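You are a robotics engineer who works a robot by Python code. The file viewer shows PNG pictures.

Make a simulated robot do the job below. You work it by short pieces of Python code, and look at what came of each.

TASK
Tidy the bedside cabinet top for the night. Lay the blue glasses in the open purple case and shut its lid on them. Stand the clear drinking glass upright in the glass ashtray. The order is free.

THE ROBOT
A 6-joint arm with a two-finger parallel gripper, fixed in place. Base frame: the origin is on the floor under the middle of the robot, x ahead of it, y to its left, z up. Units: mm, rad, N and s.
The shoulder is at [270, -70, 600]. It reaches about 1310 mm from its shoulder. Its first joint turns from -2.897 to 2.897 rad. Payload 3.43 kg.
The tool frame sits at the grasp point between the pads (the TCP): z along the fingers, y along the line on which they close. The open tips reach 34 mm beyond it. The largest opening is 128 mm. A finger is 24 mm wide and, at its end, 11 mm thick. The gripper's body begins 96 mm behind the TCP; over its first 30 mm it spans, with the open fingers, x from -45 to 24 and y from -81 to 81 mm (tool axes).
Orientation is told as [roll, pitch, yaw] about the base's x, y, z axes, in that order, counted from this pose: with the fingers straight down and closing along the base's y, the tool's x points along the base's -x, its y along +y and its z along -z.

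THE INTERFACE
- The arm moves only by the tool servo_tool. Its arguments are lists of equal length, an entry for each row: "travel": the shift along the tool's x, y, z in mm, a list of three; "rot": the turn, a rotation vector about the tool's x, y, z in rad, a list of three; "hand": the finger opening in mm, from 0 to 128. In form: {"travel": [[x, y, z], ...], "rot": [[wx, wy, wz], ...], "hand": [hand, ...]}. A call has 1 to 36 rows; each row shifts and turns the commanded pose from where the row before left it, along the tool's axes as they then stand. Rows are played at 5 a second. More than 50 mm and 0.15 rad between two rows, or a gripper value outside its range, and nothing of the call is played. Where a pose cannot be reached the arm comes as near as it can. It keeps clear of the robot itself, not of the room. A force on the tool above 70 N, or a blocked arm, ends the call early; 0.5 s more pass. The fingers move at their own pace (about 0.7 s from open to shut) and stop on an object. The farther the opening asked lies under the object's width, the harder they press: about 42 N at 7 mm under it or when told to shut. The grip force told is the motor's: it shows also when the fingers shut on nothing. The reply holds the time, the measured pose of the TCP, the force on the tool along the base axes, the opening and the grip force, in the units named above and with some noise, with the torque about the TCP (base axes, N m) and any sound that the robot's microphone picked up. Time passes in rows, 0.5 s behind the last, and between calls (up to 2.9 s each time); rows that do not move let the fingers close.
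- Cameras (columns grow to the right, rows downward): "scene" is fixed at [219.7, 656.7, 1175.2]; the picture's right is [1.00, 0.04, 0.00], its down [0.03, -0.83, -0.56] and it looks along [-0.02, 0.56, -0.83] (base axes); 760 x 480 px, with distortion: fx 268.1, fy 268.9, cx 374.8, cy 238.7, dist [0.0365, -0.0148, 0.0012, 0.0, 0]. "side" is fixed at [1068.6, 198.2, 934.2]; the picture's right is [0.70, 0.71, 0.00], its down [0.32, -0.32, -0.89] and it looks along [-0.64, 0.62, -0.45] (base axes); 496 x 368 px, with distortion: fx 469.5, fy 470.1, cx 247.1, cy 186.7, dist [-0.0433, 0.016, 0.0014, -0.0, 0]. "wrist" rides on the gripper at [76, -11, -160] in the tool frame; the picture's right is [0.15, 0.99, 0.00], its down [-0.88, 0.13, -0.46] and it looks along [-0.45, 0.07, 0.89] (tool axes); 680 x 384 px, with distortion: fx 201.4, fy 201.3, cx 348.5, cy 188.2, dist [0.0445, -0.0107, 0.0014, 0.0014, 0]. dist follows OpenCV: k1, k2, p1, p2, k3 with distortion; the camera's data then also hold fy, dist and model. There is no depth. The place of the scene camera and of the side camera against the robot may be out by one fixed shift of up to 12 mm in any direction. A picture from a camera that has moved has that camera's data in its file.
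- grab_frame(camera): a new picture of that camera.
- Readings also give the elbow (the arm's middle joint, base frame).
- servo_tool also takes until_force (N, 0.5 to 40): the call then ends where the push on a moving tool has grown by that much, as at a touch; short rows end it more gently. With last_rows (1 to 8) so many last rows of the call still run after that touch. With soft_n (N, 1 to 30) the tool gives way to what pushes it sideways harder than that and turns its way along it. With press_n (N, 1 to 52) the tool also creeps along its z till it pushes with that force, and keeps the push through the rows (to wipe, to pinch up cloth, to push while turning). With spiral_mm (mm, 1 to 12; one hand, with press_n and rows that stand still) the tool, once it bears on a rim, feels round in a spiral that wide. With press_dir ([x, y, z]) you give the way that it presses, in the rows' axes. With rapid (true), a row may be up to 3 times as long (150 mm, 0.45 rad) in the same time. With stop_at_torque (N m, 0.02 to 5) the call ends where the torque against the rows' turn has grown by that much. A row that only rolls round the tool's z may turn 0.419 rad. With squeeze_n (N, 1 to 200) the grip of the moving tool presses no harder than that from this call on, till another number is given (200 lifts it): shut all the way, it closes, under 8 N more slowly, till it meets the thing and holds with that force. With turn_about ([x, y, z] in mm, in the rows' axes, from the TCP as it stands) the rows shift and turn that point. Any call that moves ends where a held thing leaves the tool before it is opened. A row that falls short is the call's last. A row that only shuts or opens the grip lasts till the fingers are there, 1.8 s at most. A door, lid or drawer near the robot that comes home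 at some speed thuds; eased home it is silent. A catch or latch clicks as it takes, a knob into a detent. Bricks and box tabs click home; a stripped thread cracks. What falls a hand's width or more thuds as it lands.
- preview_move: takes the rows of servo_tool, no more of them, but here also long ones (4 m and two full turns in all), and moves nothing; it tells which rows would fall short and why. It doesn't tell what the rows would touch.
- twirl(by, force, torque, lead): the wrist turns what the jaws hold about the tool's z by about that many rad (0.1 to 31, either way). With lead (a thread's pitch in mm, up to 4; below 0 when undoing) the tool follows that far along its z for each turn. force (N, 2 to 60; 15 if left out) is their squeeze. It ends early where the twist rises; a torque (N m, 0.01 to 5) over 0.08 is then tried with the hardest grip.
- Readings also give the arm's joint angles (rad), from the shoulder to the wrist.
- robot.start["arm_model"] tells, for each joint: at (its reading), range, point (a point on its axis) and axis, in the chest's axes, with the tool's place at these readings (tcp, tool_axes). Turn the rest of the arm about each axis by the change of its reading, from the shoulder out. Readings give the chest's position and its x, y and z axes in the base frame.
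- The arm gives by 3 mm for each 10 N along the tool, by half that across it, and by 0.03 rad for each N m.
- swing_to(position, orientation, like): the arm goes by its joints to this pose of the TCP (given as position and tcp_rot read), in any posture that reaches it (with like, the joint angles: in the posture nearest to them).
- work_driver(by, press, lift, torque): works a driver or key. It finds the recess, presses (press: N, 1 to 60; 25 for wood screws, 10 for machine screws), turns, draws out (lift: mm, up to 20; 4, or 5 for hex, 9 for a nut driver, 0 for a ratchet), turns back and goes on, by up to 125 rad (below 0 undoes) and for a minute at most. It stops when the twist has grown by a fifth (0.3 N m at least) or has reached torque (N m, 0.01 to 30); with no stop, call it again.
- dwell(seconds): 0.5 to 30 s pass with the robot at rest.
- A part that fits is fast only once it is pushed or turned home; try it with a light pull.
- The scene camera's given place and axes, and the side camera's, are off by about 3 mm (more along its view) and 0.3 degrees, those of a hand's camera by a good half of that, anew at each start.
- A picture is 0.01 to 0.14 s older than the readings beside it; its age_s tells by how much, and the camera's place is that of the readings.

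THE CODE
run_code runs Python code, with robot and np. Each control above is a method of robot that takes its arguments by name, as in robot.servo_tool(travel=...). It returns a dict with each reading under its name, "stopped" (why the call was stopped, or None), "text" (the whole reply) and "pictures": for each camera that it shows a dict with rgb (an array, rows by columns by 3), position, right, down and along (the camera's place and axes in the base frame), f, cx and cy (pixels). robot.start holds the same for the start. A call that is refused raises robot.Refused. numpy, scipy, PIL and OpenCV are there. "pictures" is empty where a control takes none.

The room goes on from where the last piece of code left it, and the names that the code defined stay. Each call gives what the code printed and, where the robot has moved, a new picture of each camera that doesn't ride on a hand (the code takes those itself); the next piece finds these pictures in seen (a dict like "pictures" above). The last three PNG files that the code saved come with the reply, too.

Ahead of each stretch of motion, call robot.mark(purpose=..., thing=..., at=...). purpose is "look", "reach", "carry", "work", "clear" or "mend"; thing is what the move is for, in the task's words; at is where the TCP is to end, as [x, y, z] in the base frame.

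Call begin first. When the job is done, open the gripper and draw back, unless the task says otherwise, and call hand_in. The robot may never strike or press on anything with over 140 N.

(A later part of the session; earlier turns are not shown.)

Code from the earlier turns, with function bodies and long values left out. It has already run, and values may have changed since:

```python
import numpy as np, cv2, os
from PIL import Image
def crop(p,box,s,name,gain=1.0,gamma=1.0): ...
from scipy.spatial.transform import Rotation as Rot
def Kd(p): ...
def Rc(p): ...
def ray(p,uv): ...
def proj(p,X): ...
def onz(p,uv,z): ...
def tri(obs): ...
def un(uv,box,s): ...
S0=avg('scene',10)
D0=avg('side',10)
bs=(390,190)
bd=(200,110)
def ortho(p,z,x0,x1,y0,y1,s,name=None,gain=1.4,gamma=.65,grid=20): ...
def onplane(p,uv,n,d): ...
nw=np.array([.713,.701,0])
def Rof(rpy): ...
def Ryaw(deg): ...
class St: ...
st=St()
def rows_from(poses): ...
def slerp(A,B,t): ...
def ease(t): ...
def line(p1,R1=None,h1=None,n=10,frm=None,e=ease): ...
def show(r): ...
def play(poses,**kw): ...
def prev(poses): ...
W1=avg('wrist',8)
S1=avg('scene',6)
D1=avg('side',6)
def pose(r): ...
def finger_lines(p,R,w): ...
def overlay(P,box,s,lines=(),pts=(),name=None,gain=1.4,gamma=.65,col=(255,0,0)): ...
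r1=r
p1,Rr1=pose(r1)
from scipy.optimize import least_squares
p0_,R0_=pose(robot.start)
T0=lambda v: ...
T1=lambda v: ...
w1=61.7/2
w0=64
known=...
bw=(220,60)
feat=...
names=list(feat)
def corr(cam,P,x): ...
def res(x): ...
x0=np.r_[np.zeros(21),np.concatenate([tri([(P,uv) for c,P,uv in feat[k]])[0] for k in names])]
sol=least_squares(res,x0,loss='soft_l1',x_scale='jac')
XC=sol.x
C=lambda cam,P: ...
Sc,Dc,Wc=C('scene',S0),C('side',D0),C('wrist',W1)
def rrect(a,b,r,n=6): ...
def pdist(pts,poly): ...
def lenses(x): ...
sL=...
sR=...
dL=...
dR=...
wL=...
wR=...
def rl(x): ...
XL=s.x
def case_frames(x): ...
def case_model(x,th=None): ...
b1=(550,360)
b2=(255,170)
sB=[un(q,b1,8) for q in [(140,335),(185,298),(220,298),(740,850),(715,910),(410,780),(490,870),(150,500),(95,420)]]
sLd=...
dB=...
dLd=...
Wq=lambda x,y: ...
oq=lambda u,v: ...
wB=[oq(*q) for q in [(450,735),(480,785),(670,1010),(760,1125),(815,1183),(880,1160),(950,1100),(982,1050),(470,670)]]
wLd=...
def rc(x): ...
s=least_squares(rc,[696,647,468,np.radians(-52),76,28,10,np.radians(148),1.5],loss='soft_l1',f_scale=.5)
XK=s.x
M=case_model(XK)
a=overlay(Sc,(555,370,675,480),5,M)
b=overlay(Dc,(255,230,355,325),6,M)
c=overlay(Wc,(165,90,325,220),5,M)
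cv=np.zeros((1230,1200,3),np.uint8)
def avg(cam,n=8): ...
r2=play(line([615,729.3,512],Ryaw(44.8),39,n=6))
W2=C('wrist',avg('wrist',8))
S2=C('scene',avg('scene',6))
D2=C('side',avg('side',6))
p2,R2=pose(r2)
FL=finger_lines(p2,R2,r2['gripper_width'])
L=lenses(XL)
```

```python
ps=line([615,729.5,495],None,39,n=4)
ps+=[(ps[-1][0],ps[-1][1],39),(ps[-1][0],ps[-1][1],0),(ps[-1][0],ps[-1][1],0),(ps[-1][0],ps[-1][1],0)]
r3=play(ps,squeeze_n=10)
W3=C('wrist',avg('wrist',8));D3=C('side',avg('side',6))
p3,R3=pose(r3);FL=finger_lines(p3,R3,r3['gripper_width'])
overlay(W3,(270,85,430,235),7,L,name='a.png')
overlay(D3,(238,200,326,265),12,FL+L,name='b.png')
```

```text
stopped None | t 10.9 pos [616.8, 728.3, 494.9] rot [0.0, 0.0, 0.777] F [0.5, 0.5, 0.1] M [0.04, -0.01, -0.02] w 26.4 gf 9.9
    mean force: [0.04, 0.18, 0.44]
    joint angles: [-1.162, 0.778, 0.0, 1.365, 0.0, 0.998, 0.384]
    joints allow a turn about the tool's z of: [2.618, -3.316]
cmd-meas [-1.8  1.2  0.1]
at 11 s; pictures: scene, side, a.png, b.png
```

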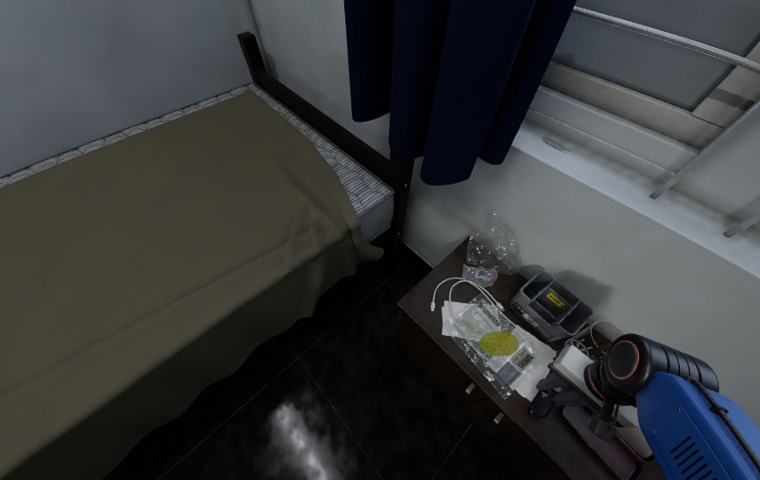

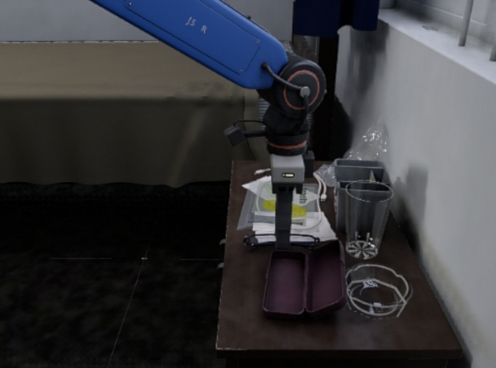

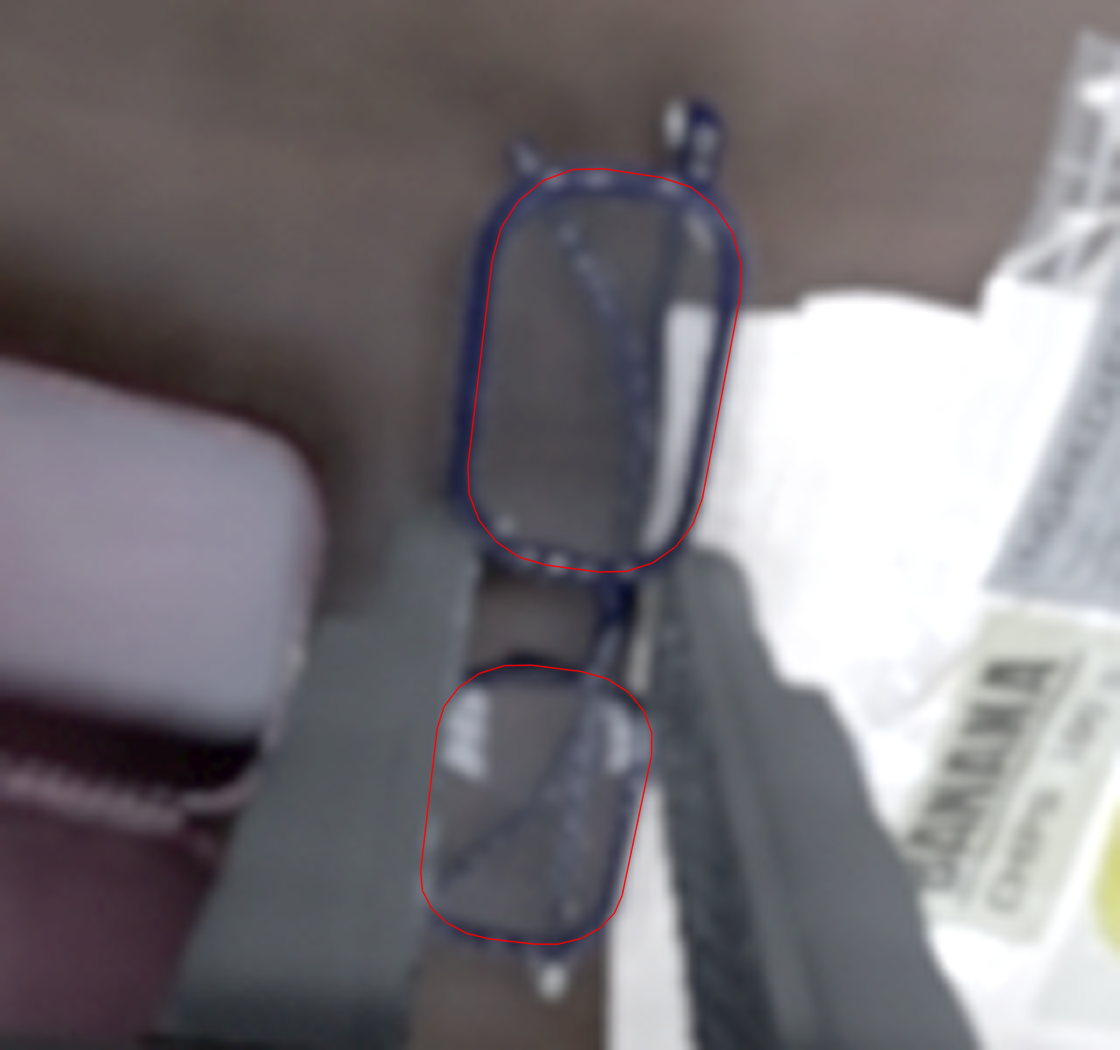

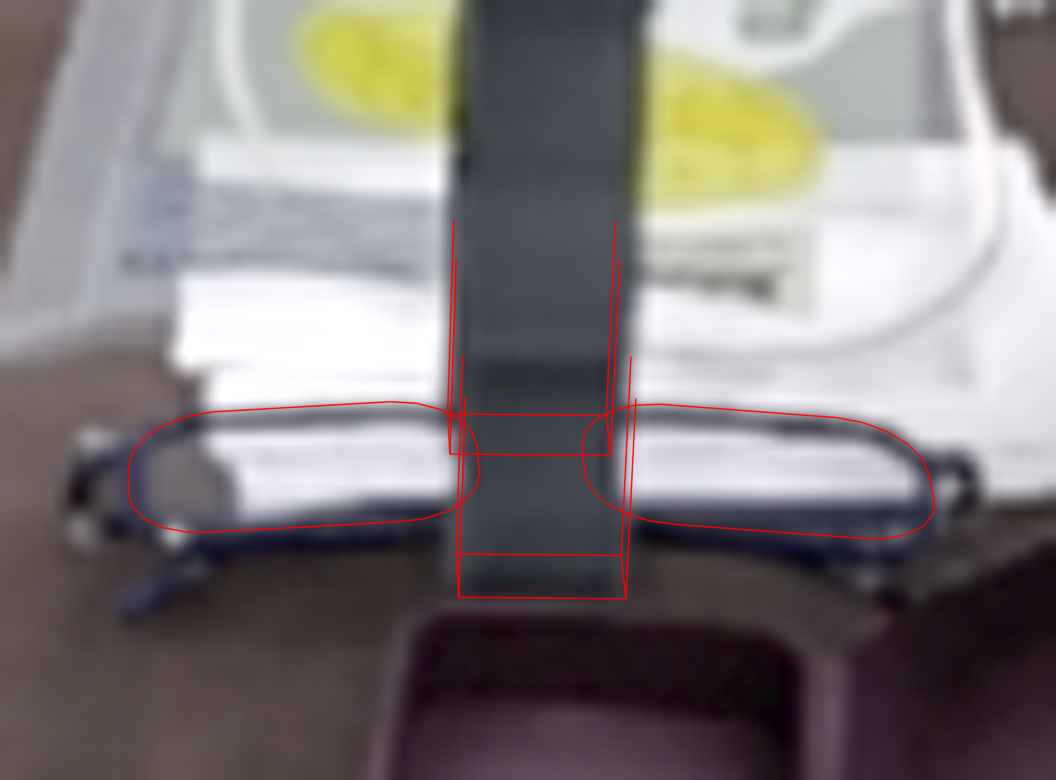

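```python
def sync(r):
    st.p=np.array(r['position'],float);st.R=Rof(r['tcp_rot'])
def bez(P,t):
    P=[np.array(p,float) for p in P]
    while len(P)>1: P=[a+(b-a)*t for a,b in zip(P[:-1],P[1:])]
    return P[0]
def sm(t,a=0,b=1):
    t=np.clip((t-a)/(b-a),0,1);return t*t*(3-2*t)
def curve(ctrl,R1=None,h1=None,n=12,rw=(0,1),hw=(0,1),frm=None):
    p0,Ra,h0=frm if frm else (st.p,st.R,st.h)
    R1=Ra if R1 is None else R1; h1=h0 if h1 is None else h1
    ez=lambda t,w:ease(np.clip((t-w[0])/(w[1]-w[0]),0,1))
    return [(bez([p0]+list(ctrl),ease(i/n)),slerp(Ra,R1,ez(i/n,rw)),h0+(h1-h0)*ez(i/n,hw)) for i in range(1,n+1)]
def chk(ps):
    d=rows_from(ps);print(len(ps),'max step',np.linalg.norm(d['travel'],axis=1).max().round(1),np.linalg.norm(d['rot'],axis=1).max().round(3))
sync(r3)
cC,aC,mC=case_frames(XK)
tg=np.array([cC[0],cC[1],527])
ps=curve([st.p+[0,0,70],st.p+[10,-10,70],tg+[0,0,30],tg],Ryaw(128),0,n=18,rw=(.18,.95));chk(ps)
robot.mark(purpose='carry',thing='blue glasses',at=[695.6,648.7,498])
r4=play(ps)
W4=C('wrist',avg('wrist',8));D4=C('side',avg('side',6));S4=C('scene',avg('scene',6))
p4,R4=pose(r4);FL=finger_lines(p4,R4,r4['gripper_width'])
M=list(case_model(XK))
overlay(W4,(200,60,460,250),5,M,name='a.png')
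overlay(D4,(245,205,365,330),8,FL+M,name='b.png')
```

```text
18 max step 12.7 0.131
stopped None | t 14.9 pos [694.4, 647.7, 526.4] rot [0.004, -0.003, 2.233] F [0.5, 0.1, 0.1] M [-0.02, 0.02, 0.0] w 26.4 gf 10.2
    joint angles: [-1.035, 0.695, 0.0, 1.457, 0.005, 0.99, -1.199]
    joints allow a turn about the tool's z of: [4.189, -1.745]
cmd-meas [1.2 1.  0.6]
at 15 s; pictures: scene, side, a.png, b.png
```

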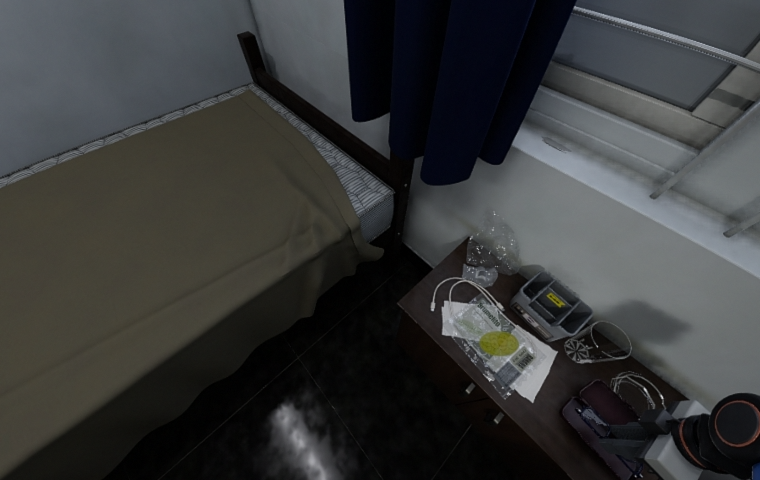

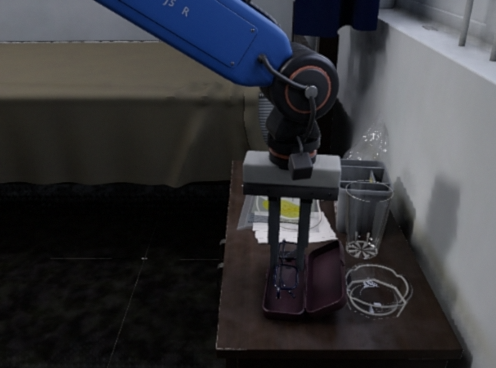

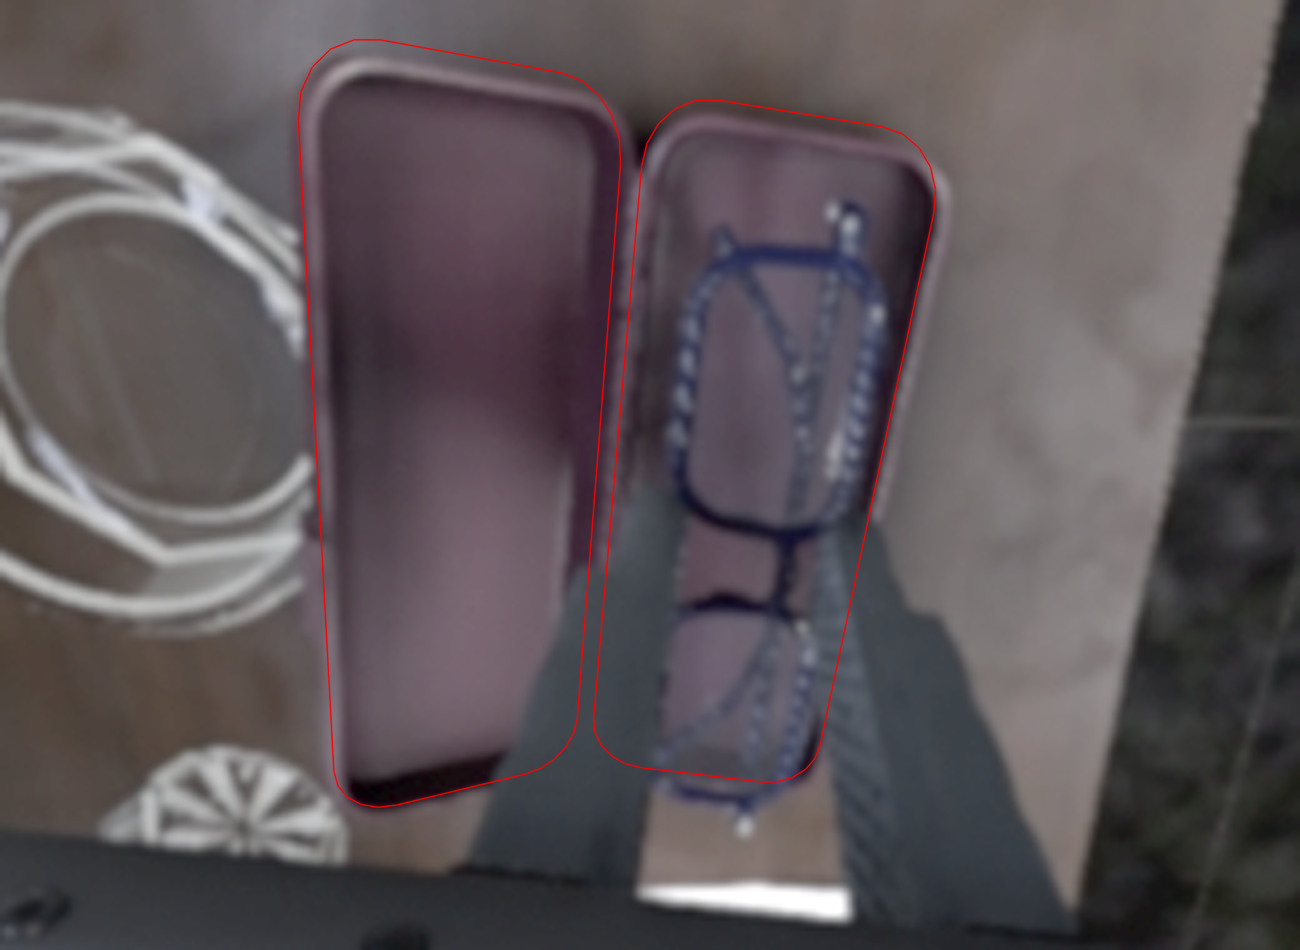

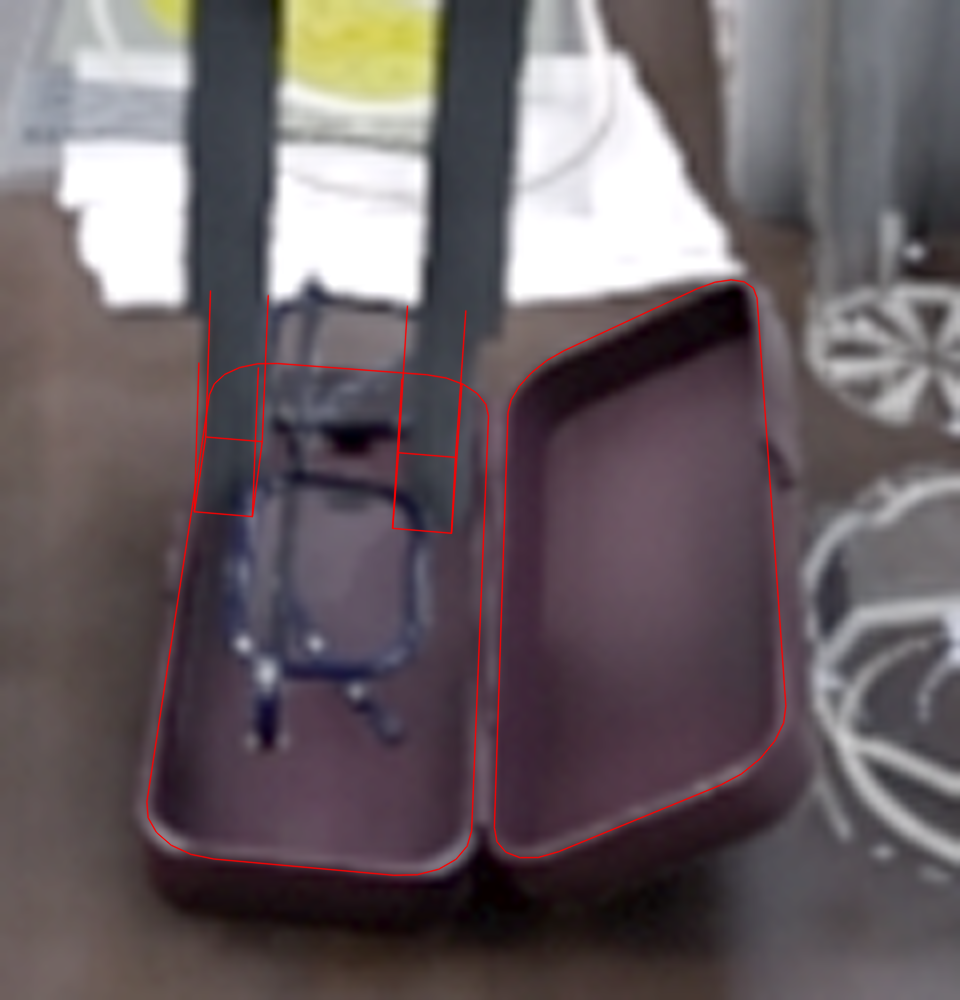

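```python
W4r=avg('wrist',8);D4r=avg('side',6)
b4=(200,60)
w4B=[un(q,b4,5) for q in [(720,120),(800,133),(880,146),(925,162),(944,200),(928,280),(905,400),(882,505),(665,140),(645,200),(634,350),(622,480),(720,777)]]
w4L=[un(q,b4,5) for q in [(370,65),(450,76),(540,92),(600,112),(625,165),(612,350),(598,520),(325,88),(312,140),(318,300),(325,500),(333,700),(345,785),(380,802),(450,790)]]
feat['glassbot'].append(('wrist4',W4r,un((243,836),b4,5)))
known2=known+[('wrist4',W4r,p4+R4@np.array([11.,-13.2-5.5,34]),un((658,487),b4,5)),('wrist4',W4r,p4+R4@np.array([11.,13.2+5.5,34]),un((848,520),b4,5)),
 ('side',D4r,p4+R4@np.array([11.,13.2+5.5,34]),un((228,507),(245,205),8)),('side',D4r,p4+R4@np.array([11.,-13.2-5.5,34]),un((433,522),(245,205),8))]
nF=len(names);iK=21+3*nF;iP=iK+9
def corr2(cam,P,x):
    if cam.startswith('wrist'):
        Q=corr('wrist',P,x);k=iP+(6 if cam=='wrist4' else 0);tcp=p4 if cam=='wrist4' else p1
        dR=Rot.from_rotvec(x[k+3:k+6]).as_matrix();Q['position']=tcp+dR@(Q['position']-tcp)+x[k:k+3];Q['right'],Q['down'],Q['along']=Rc(Q)@dR.T;return Q
    return corr(cam,P,x)
def res2(x):
    e=[x[:3]/7]
    for i,sp,sr in ((3,2,.003),(9,2,.003),(15,1,.002)): e+=[x[i:i+3]/(sp*np.array([1,1,1.6])),x[i+3:i+6]/sr]
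    for k in (iP,iP+6): e+=[x[k:k+3]/.6,x[k+3:k+6]/.003]
    for cam,P,X,uv in known2: e.append((proj(corr(cam[:5] if cam.startswith('wrist') else cam,P,x),X)[0]-uv)/.7)
    for j,k in enumerate(names):
        X=x[21+3*j:24+3*j]
        for cam,P,uv in feat[k]: e.append((proj(corr2(cam,P,x),X)[0]-uv)/.6)
    zt=[x[21+3*names.index(k)+2] for k in ('tblFL','tblFR','tblBR')]
    e.append((np.array(zt)-np.mean(zt))/.3)
    MM=case_model(x[iK:iK+9])
    for cam,P,pl in (('scene',S0,(sB,sLd)),('side',D0,(dB,dLd)),('wrist',W1,(wB,wLd)),('wrist4',W4r,(w4B,w4L))):
        Q=corr2(cam,P,x)
        for Mx,pp in zip(MM,pl): e.append(pdist(pp,proj(Q,Mx))/.8)
    return np.concatenate(e)
sol2=least_squares(res2,np.r_[XC,XK,np.zeros(12)],loss='soft_l1',x_scale='jac',max_nfev=60);X2=sol2.x
print(X2[:3],[(X2[i:i+3],X2[i+3:i+6]*1000) for i in (3,9,15,iP,iP+6)])
for j,k in enumerate(names): print(k,X2[21+3*j:24+3*j])
XK2=X2[iK:iK+9];print(XK2[:3],np.degrees(XK2[[3,7]]),XK2[[4,5,6,8]])
for cam,P,X,uv in known2[-4:]: print(cam,proj(corr(cam[:5] if cam.startswith('wrist') else cam,P,X2),X)[0]-uv)
Wq4=corr2('wrist4',W4r,X2);Dq4=corr('side',D4r,X2)
M=list(case_model(XK2));c_,a_,m_=case_frames(XK2)
for k,uw,ud in [('hinge near',(850,212),(266,735)),('tip near',(722,235),(393,735)),('hinge far',(745,825),(314,285)),('bridge',(786,570),(292,450))]:
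    X,e=tri([(Wq4,un(uw,b4,5)),(Dq4,un(ud,(245,205),8))]);print(k,X,e,'case a,m',round((X-c_)@a_,1),round((X-c_)@m_,1))
print('tcp',(p4-c_)@a_,(p4-c_)@m_)
overlay(Wq4,(200,60,460,250),5,M,name='a.png')
overlay(Dq4,(245,205,365,330),8,FL+M,name='b.png')
```

```text
[ 2.7 -2.7 -7.9] [(array([ 0.4, -0.1, -1.9]), array([-0.2, -1.9, -0.7])), (array([-0.1,  0.9,  1.8]), array([ 0.9, -0.5, -1.9])), (array([-0.2, -2.8,  1.7]), array([-0.5,  0.9, -1. ])), (array([-0.2,  0.2, -0.7]), array([ 0.3, -0.6, -2.9])), (array([ 0.6, -0.2,  0.1]), array([-0.4, -0.3, -0.4]))]
tblFL [271.8 925.4 447. ]
tblFR [711.9 486.8 446.8]
tblBR [945.6 721.4 446.8]
glassbot [719.1 823.5 449.2]
paper [673.7 819.5 448.9]
hL [559.8 688.1 454.8]
hR [653.7 781.4 459.6]
tipL [580.7 677.6 450.4]
bridge [606.8 735.2 465.6]
plug1 [369.2 904.1 452.4]
plug2 [564.  915.8 451.5]
[694.1 647.9 465.2] [-52.1 146.9] [76.1 29.1 12.2  2.3]
wrist4 [ 1.  -0.5]
wrist4 [ 0.1 -2. ]
side [0.2 0.3]
side [-0.6  0.4]
hinge near [727.6 591.5 484.3] [0.6, 0.6] case a,m 65.1 -8.2
tip near [740.7 611.3 480.3] [0.5, 0.5] case a,m 57.5 14.2
hinge far [644.5 697.6 490.8] [0.7, 0.7] case a,m -69.7 -8.6
bridge [687.9 643.4 498.8] [0.3, 0.3] case a,m -0.2 -7.7
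tcp 0.362889195258858 0.07845966959531818
at 15 s; pictures: a.png, b.png
```

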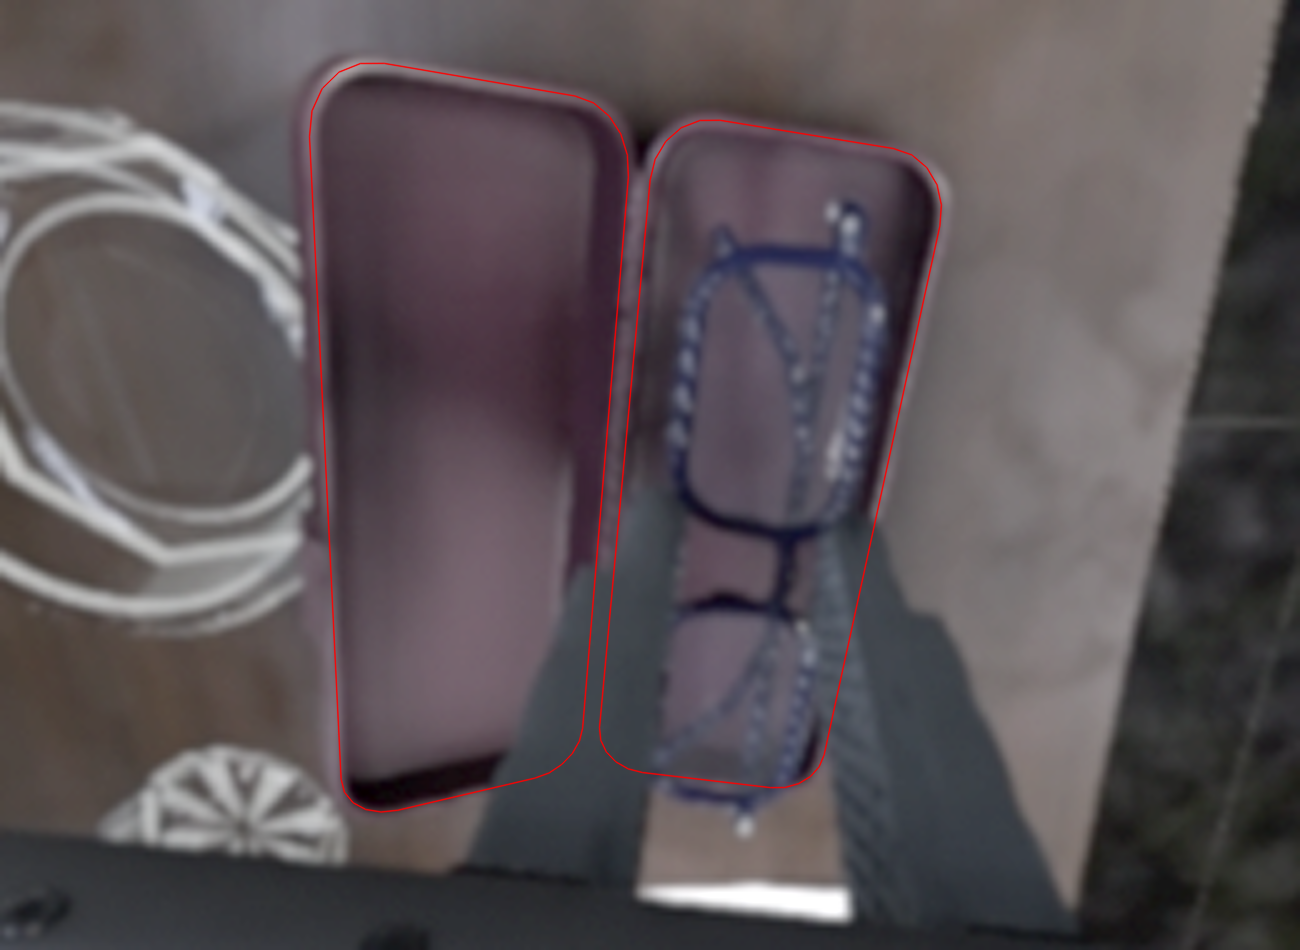

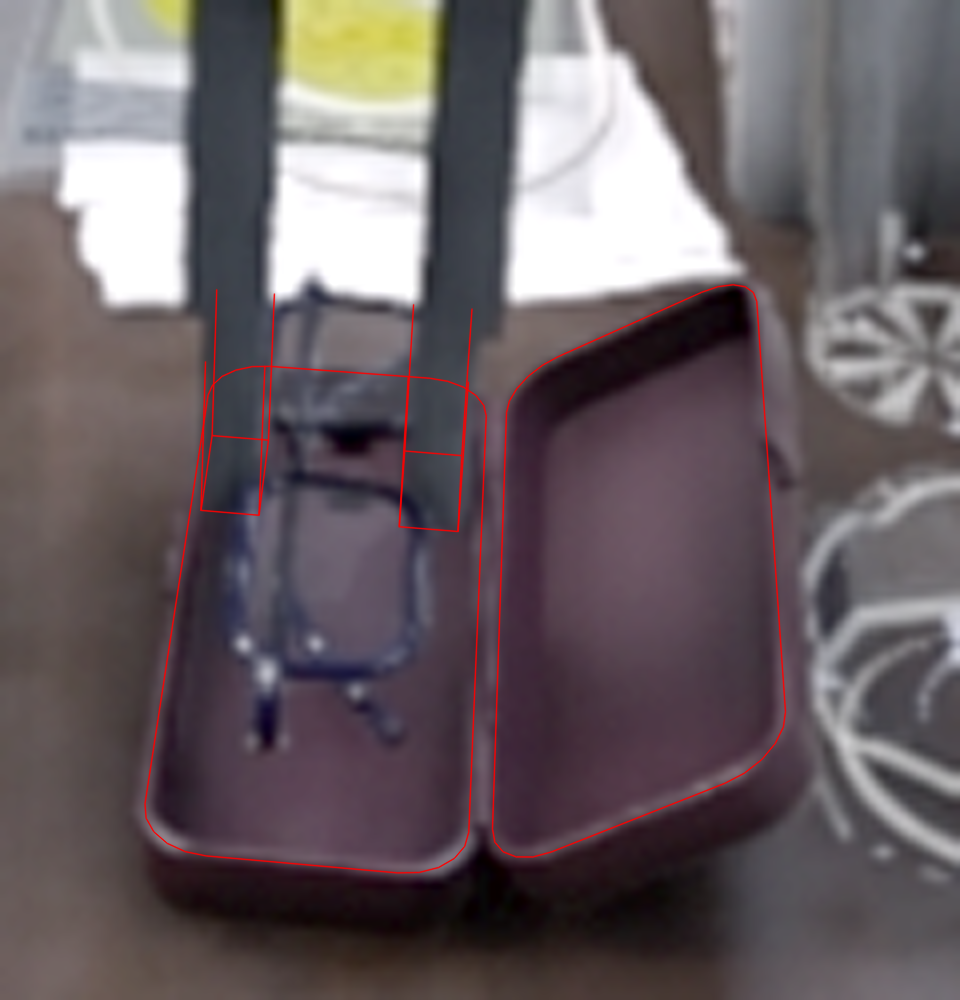

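```python
XC=X2[:21].copy();XK=XK2.copy();cC,aC,mC=case_frames(XK)
sync(r4)
tg=cC+aC*1.5;tg[2]=497.8
ps=line(tg,Ryaw(127.9),0,n=7);ps+=[ps[-1]]*2
r5=play(ps,until_force=2.5)
W5=C('wrist',avg('wrist',8));D5=C('side',avg('side',6))
p5,R5=pose(r5);FL=finger_lines(p5,R5,r5['gripper_width'])
overlay(W5,(200,60,460,250),5,M,name='a.png')
overlay(D5,(245,205,365,330),8,[],name='b.png')
```

```text
stopped stopped in row 9: the force on the tool changed by as much as was asked; the commanded pose now lies on the row's line, as far along as the tool got | t 17.2 pos [694.6, 649.3, 498.9] rot [-0.002, 0.001, 2.239] F [0.1, -0.2, 1.5] M [0.0, -0.02, -0.01] w 26.4 gf 9.5
    mean force: [-0.95, -0.05, 1.88]
    joint angles: [-1.038, 0.719, 0.0, 1.475, -0.003, 0.944, -1.199]
    joints allow a turn about the tool's z of: [4.189, -1.745]
    stopped in row 9: the force on the tool changed by as much as was asked; the commanded pose now lies on the row's line, as far along as the tool got
cmd-meas [0. 0. 0.]
at 17 s; pictures: scene, side, a.png, b.png
```

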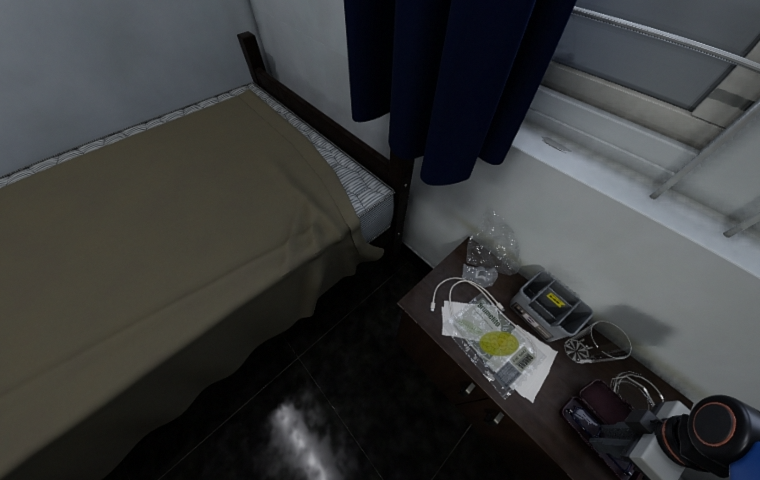

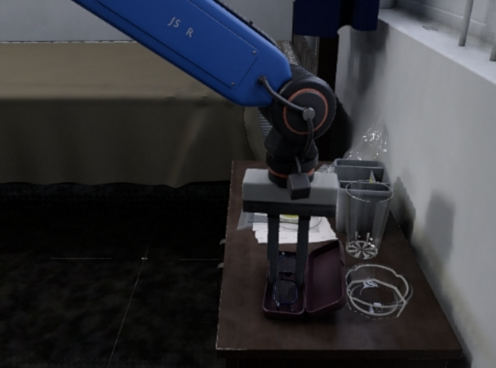

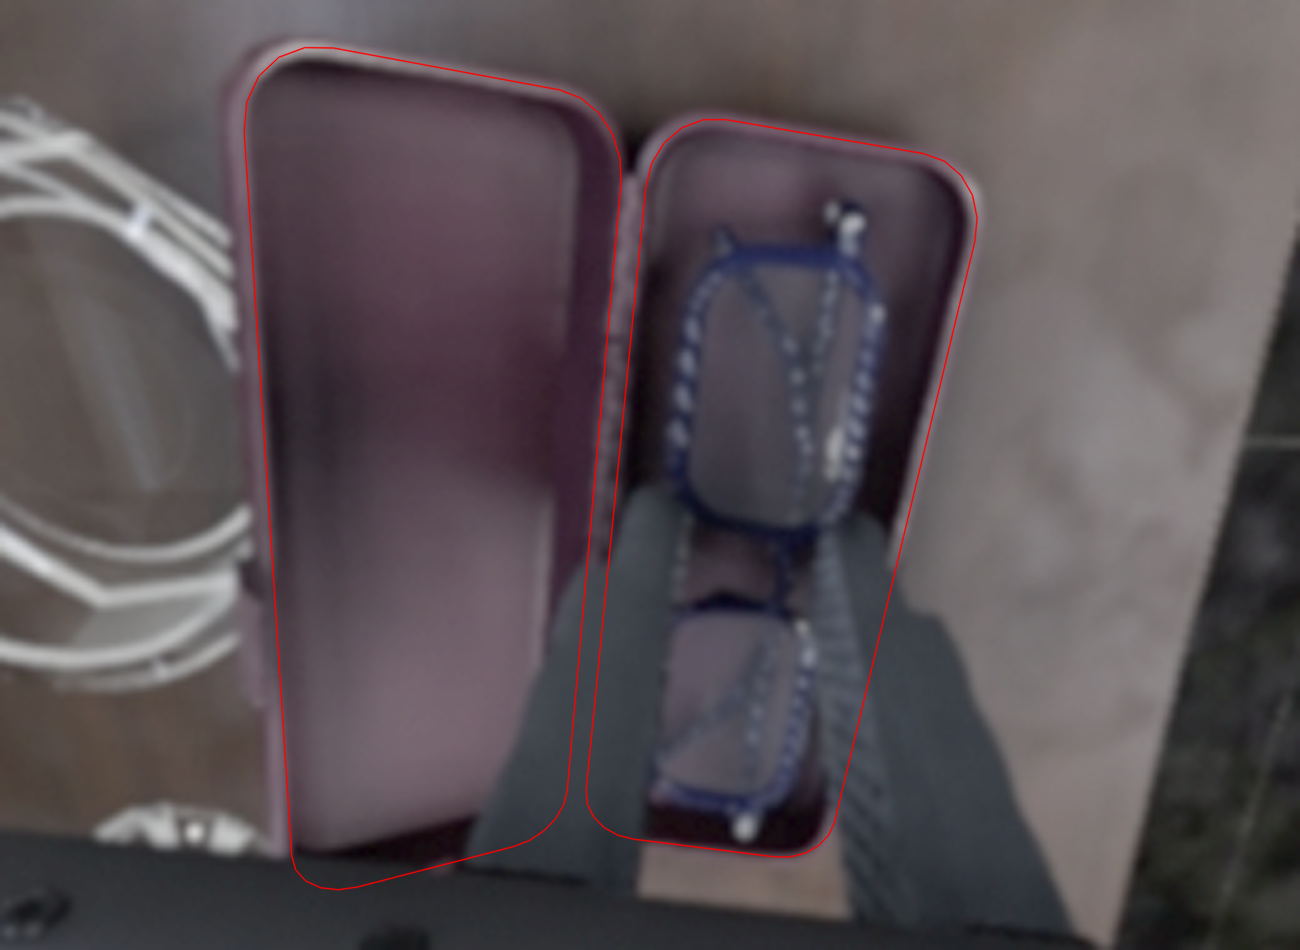

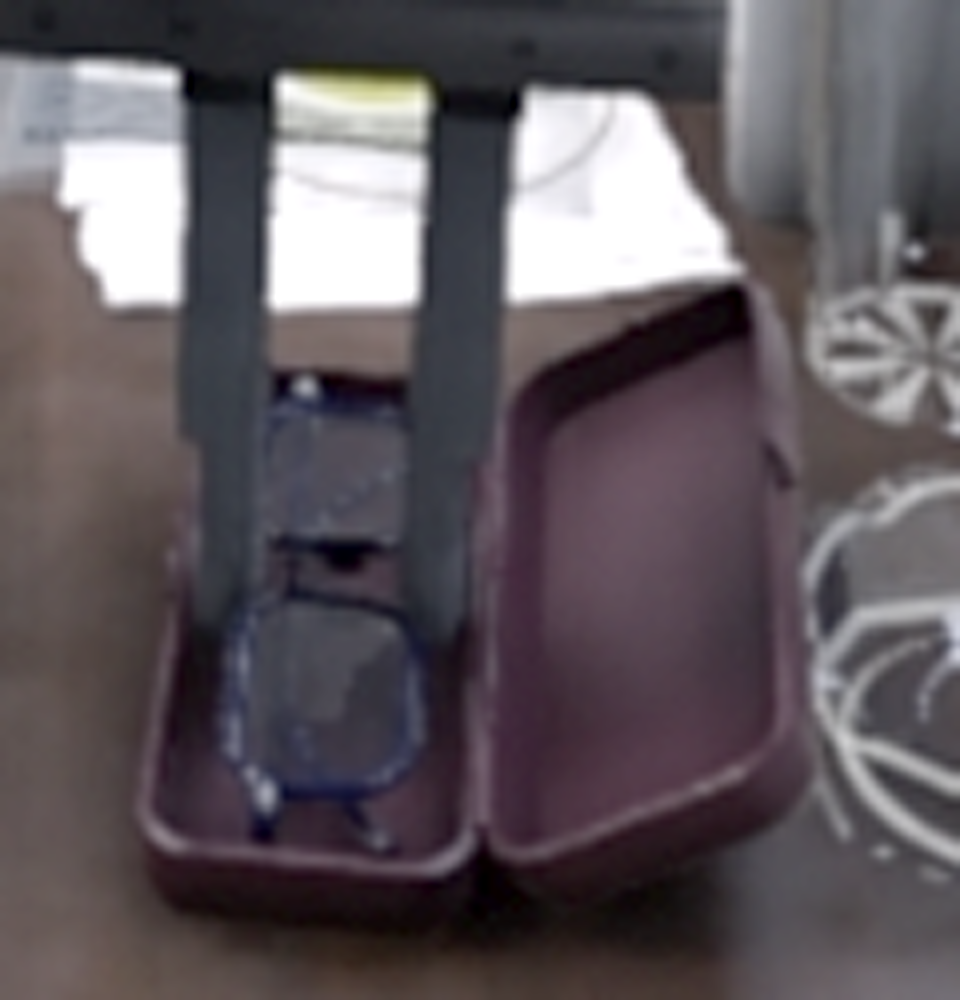

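```python
Sc,Dc=C('scene',S0),C('side',D0)
def circ(c,r,n=64):
    t=np.linspace(0,2*np.pi,n+1);return np.c_[c[0]+r*np.cos(t),c[1]+r*np.sin(t),np.full(n+1,c[2])]
def fitc(obs,x0):
    s=least_squares(lambda x:np.concatenate([pdist(pp,proj(P,circ(x[:3],x[3],128))) for P,pp in obs]),x0,loss='soft_l1',f_scale=.5);print(s.x,np.abs(s.fun).mean().round(2));return s.x
gS=[un(q,bs,4) for q in [(806,560),(822,536),(855,527),(900,541),(940,575),(965,620),(962,658),(930,677),(880,667),(830,625),(810,590)]]
gD=[un(q,b2,7) for q in [(640,135),(665,100),(720,78),(800,75),(880,92),(945,125),(968,160),(945,200),(890,220),(790,218),(700,190),(655,160)]]
GR=fitc([(Sc,gS),(Dc,gD)],[720,823,566,37])
gbS=[un(q,(510,340),12) for q in [(655,70),(668,140),(700,195),(760,245),(690,10)]]
gbD=[un(q,b2,7) for q in [(640,550),(660,585),(715,612),(780,620),(835,600),(858,570),(670,510),(740,497)]]
GB=fitc([(Sc,gbS),(Dc,gbD)],[720,823,449,27])
aS=[un(q,b1,8) for q in [(515,240),(530,170),(590,128),(660,120),(750,150),(830,210),(890,285),(920,400),(905,460),(860,495)]]
aD=[un(q,b2,7) for q in [(650,740),(740,675),(820,665),(900,680),(960,710),(1050,775),(1070,840),(1050,900),(980,945),(880,955),(780,935),(690,895)]]
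AR=fitc([(Sc,aS),(Dc,aD)],[805,725,480,46])
fS=[un(q,b1,8) for q in [(600,170),(690,205),(760,280),(790,350),(785,420),(745,455)]]
fD=[un(q,b2,7) for q in [(670,890),(700,955),(780,1000),(860,1015),(940,1000),(990,965),(690,835),(740,805)]]
fW=[un(q,b4,5) for q in [(10,270),(60,212),(130,198),(220,230),(290,310),(295,475),(220,517),(120,497),(30,420)]]
AF=fitc([(Sc,fS),(Dc,fD),(Wq4,fW)],[805,725,455,35])
Ls=[circ(x[:3],x[3]) for x in (GR,GB,AR,AF)]
def lid_outer(x,dep,th=None,inset=0):
    c,a,m=case_frames(x);th=x[7] if th is None else th;B_,L_=case_model(x,th);n=m*np.sin(th)+np.array([0,0,1])*np.cos(th);return L_+n*dep
Ls2=[lid_outer(XK,17),case_model(XK)[0]-[0,0,18]]
overlay(Dc,(255,170,425,330),7,Ls+Ls2,name='a.png')
overlay(Sc,(550,310,700,480),7,Ls+Ls2,name='b.png')
overlay(Wq4,(120,40,400,250),4,Ls+Ls2,name='c.png')
hinge=cC+mC*(XK[5]+XK[8])
for k,x in (('glass',GR),('ash',AR),('ashfloor',AF)): print(k,'a',(x[:3]-hinge)@aC,'m',(x[:3]-hinge)@mC)
```

```text
[720.5 821.4 566.9  37.9] 0.26
[719.3 822.9 448.6  27. ] 0.19
[804.7 725.3 473.9  47.7] 0.6
[805.9 725.7 447.8  35.4] 0.4
glass a -120.6272097966668 m 96.03767314963163
ash a 6.96131710846848 m 103.42792033994712
ashfloor a 7.347603408366355 m 104.56642513593333
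at 17 s; pictures: a.png, b.png, c.png
```

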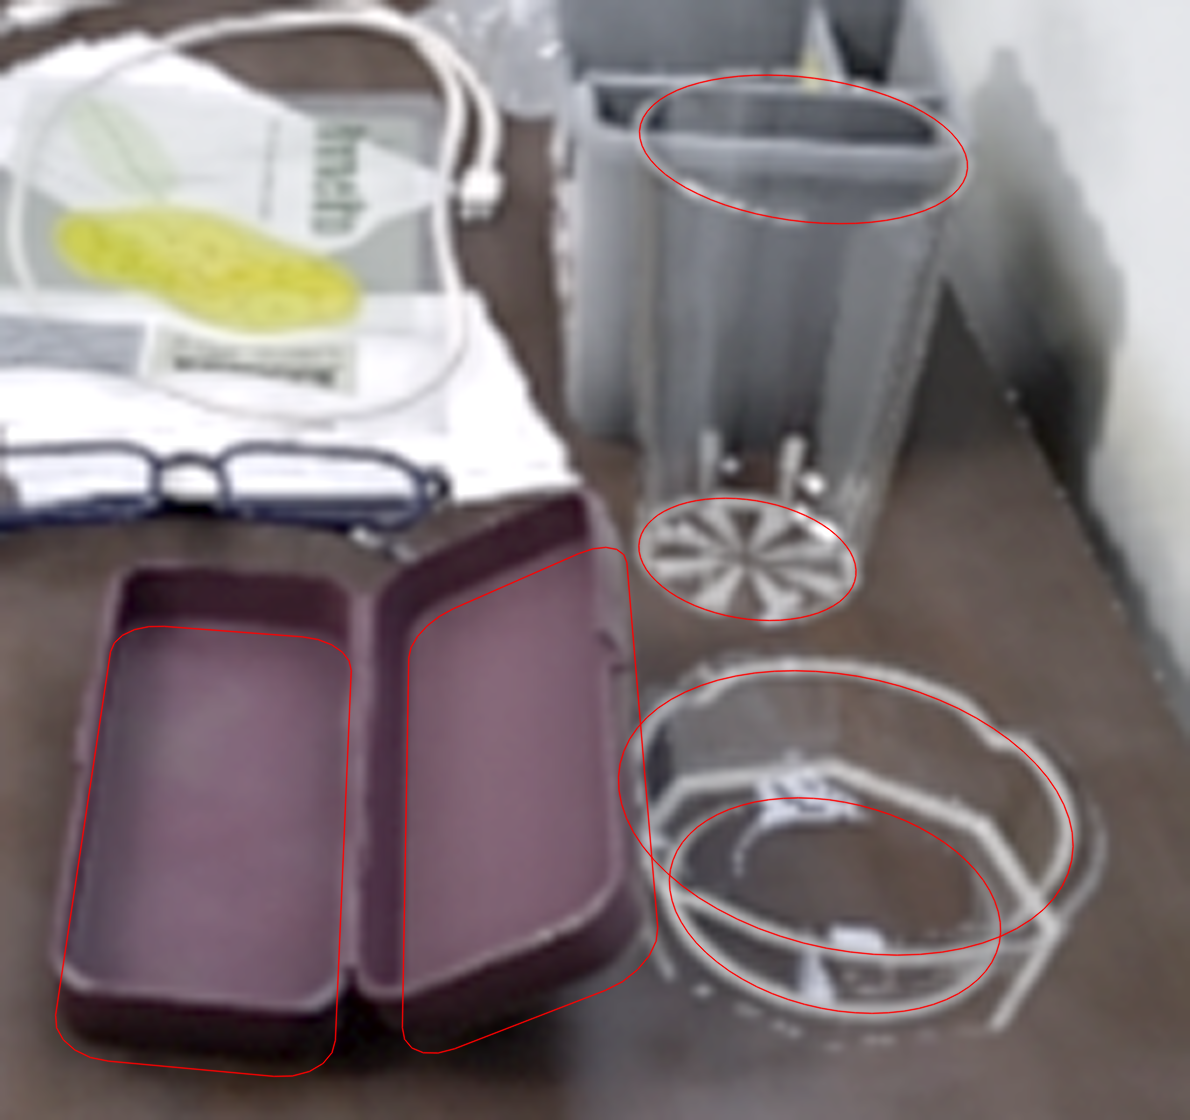

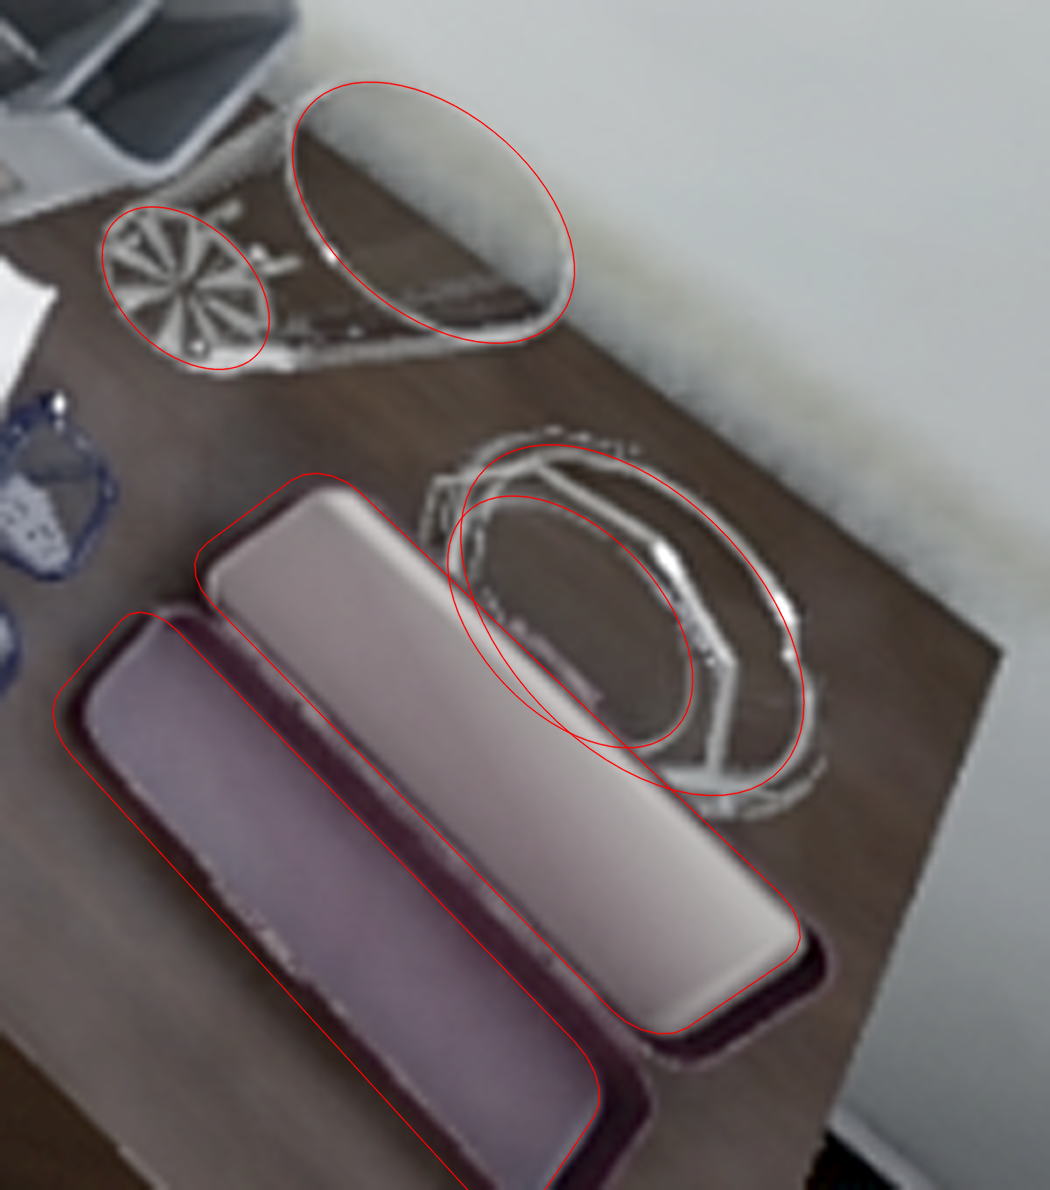

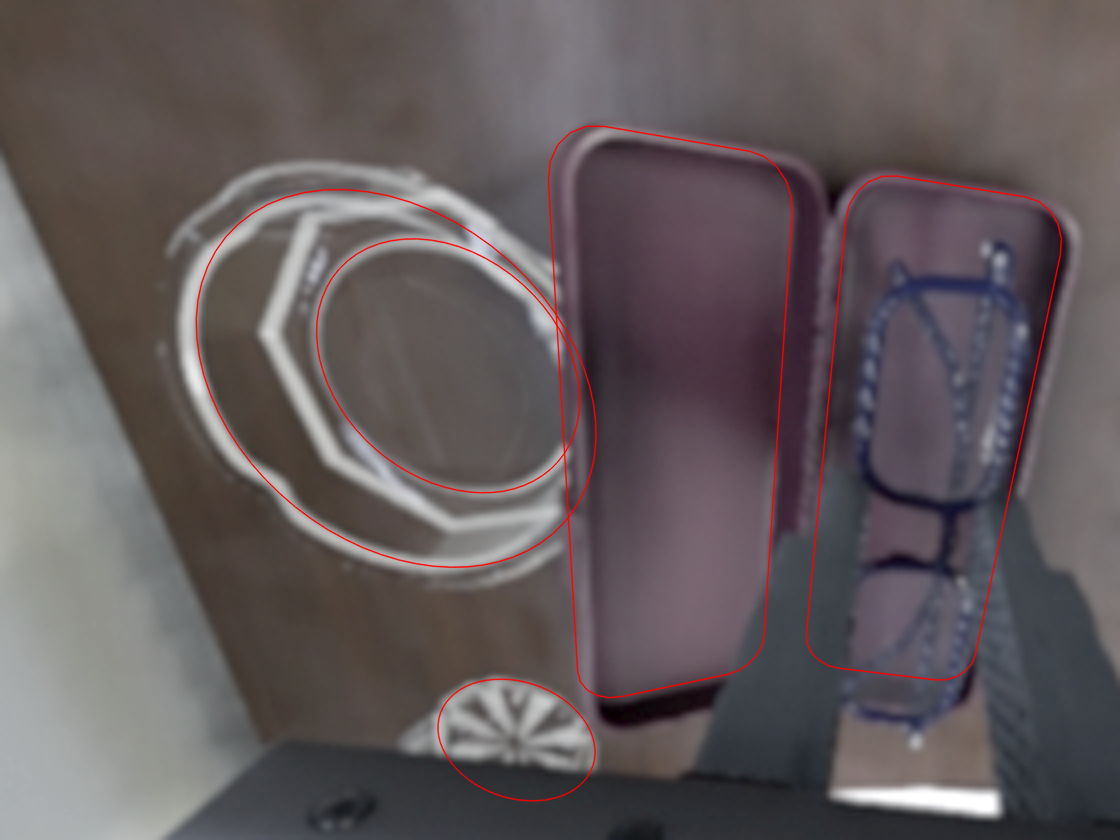

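```python
aW=[un(q,(120,40),4) for q in [(187,330),(200,268),(240,228),(300,205),(370,200),(195,400),(235,458),(330,540),(400,568),(470,572),(530,555)]]
AR=fitc([(Sc,aS),(Dc,aD),(Wq4,aW)],[805,725,480,46])
oS=[un(q,b1,8) for q in [(560,110),(630,93),(720,112),(940,475),(900,520),(840,535)]]
oD=[un(q,b2,7) for q in [(1085,790),(1103,850),(1085,900)]]
oW=[un(q,(120,40),4) for q in [(172,250),(215,200),(270,168),(330,163),(410,175),(162,350),(345,567),(440,588),(500,583),(550,560)]]
AO=fitc([(Sc,oS),(Dc,oD),(Wq4,oW)],[805,725,478,51])
am=lambda X:(round((X-hinge)@aC,1),round((X-hinge)@mC,1),round(X[2],1))
print('ash',am(AR[:3]),am(AO[:3]),'hinge',hinge)
for a,b in [((733,580),(556,290)),((810,490),(762,297))]:
    X,e=tri([(Sc,un(a,bs,4)),(Dc,un(b,bd,4))]);print('organiser',X,e,am(X))
for uv in [(640,607),(480,468)]: print('org foot',am(onz(Sc,un(uv,bs,4),447)))
for uv in [(555,485),(640,490)]: print('org foot side',am(onz(Dc,un(uv,bd,4),447)))
# wall from sill edge seen by both cameras
def plane_of(P,u1,u2):
    o,v1=ray(P,u1);_,v2=ray(P,u2);n=np.cross(v1,v2);n/=np.linalg.norm(n);return n,n@o
n1,d1=plane_of(Sc,(597.5,190),(710,250));n2,d2=plane_of(Dc,(385,27),(495,98))
for av in (-200,0,100):
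    X=np.linalg.solve(np.array([n1,n2,aC]),[d1,d2,aC@hinge+av]);print('sill edge',X,am(X),X@nw)
print('table back',am(np.array([945.6,721.4,447])),am(onz(Sc,un((316,186),bs,4),447)))
crop(Dc,(370,0,496,368),3,'a.png',1.0,1)
```

```text
[804.6 727.  474.1  48.2] 0.88
[804.7 724.9 477.4  52.9] 0.42
ash (np.float64(5.5), np.float64(104.4), np.float64(474.1)) (np.float64(7.2), np.float64(103.2), np.float64(477.4)) hinge [718.9 667.2 465.2]
organiser [652.8 831.1 554.3] [0.6, 0.6] (np.float64(-169.9), np.float64(48.6), np.float64(554.3))
organiser [719.6 887.4 552.9] [3.8, 3.8] (np.float64(-173.2), np.float64(135.9), np.float64(552.9))
org foot (np.float64(-172.3), np.float64(62.9), np.float64(447.0))
org foot (np.float64(-289.1), np.float64(54.2), np.float64(447.0))
org foot side (np.float64(-180.9), np.float64(58.4), np.float64(447.0))
org foot side (np.float64(-181.6), np.float64(98.0), np.float64(447.0))
sill edge [ 851.  1023.7  690.8] (np.float64(-200.0), np.float64(323.4), np.float64(690.8)) 1324.395605725628
sill edge [1004.3  889.6  680.8] (np.float64(-0.0), np.float64(361.9), np.float64(680.8)) 1339.7107077825424
sill edge [1081.   822.6  675.8] (np.float64(100.0), np.float64(381.1), np.float64(675.8)) 1347.3682588109984
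table back (np.float64(96.6), np.float64(212.2), np.float64(447.0)) (np.float64(-517.7), np.float64(137.4), np.float64(447.0))
at 17 s; pictures: a.png
```

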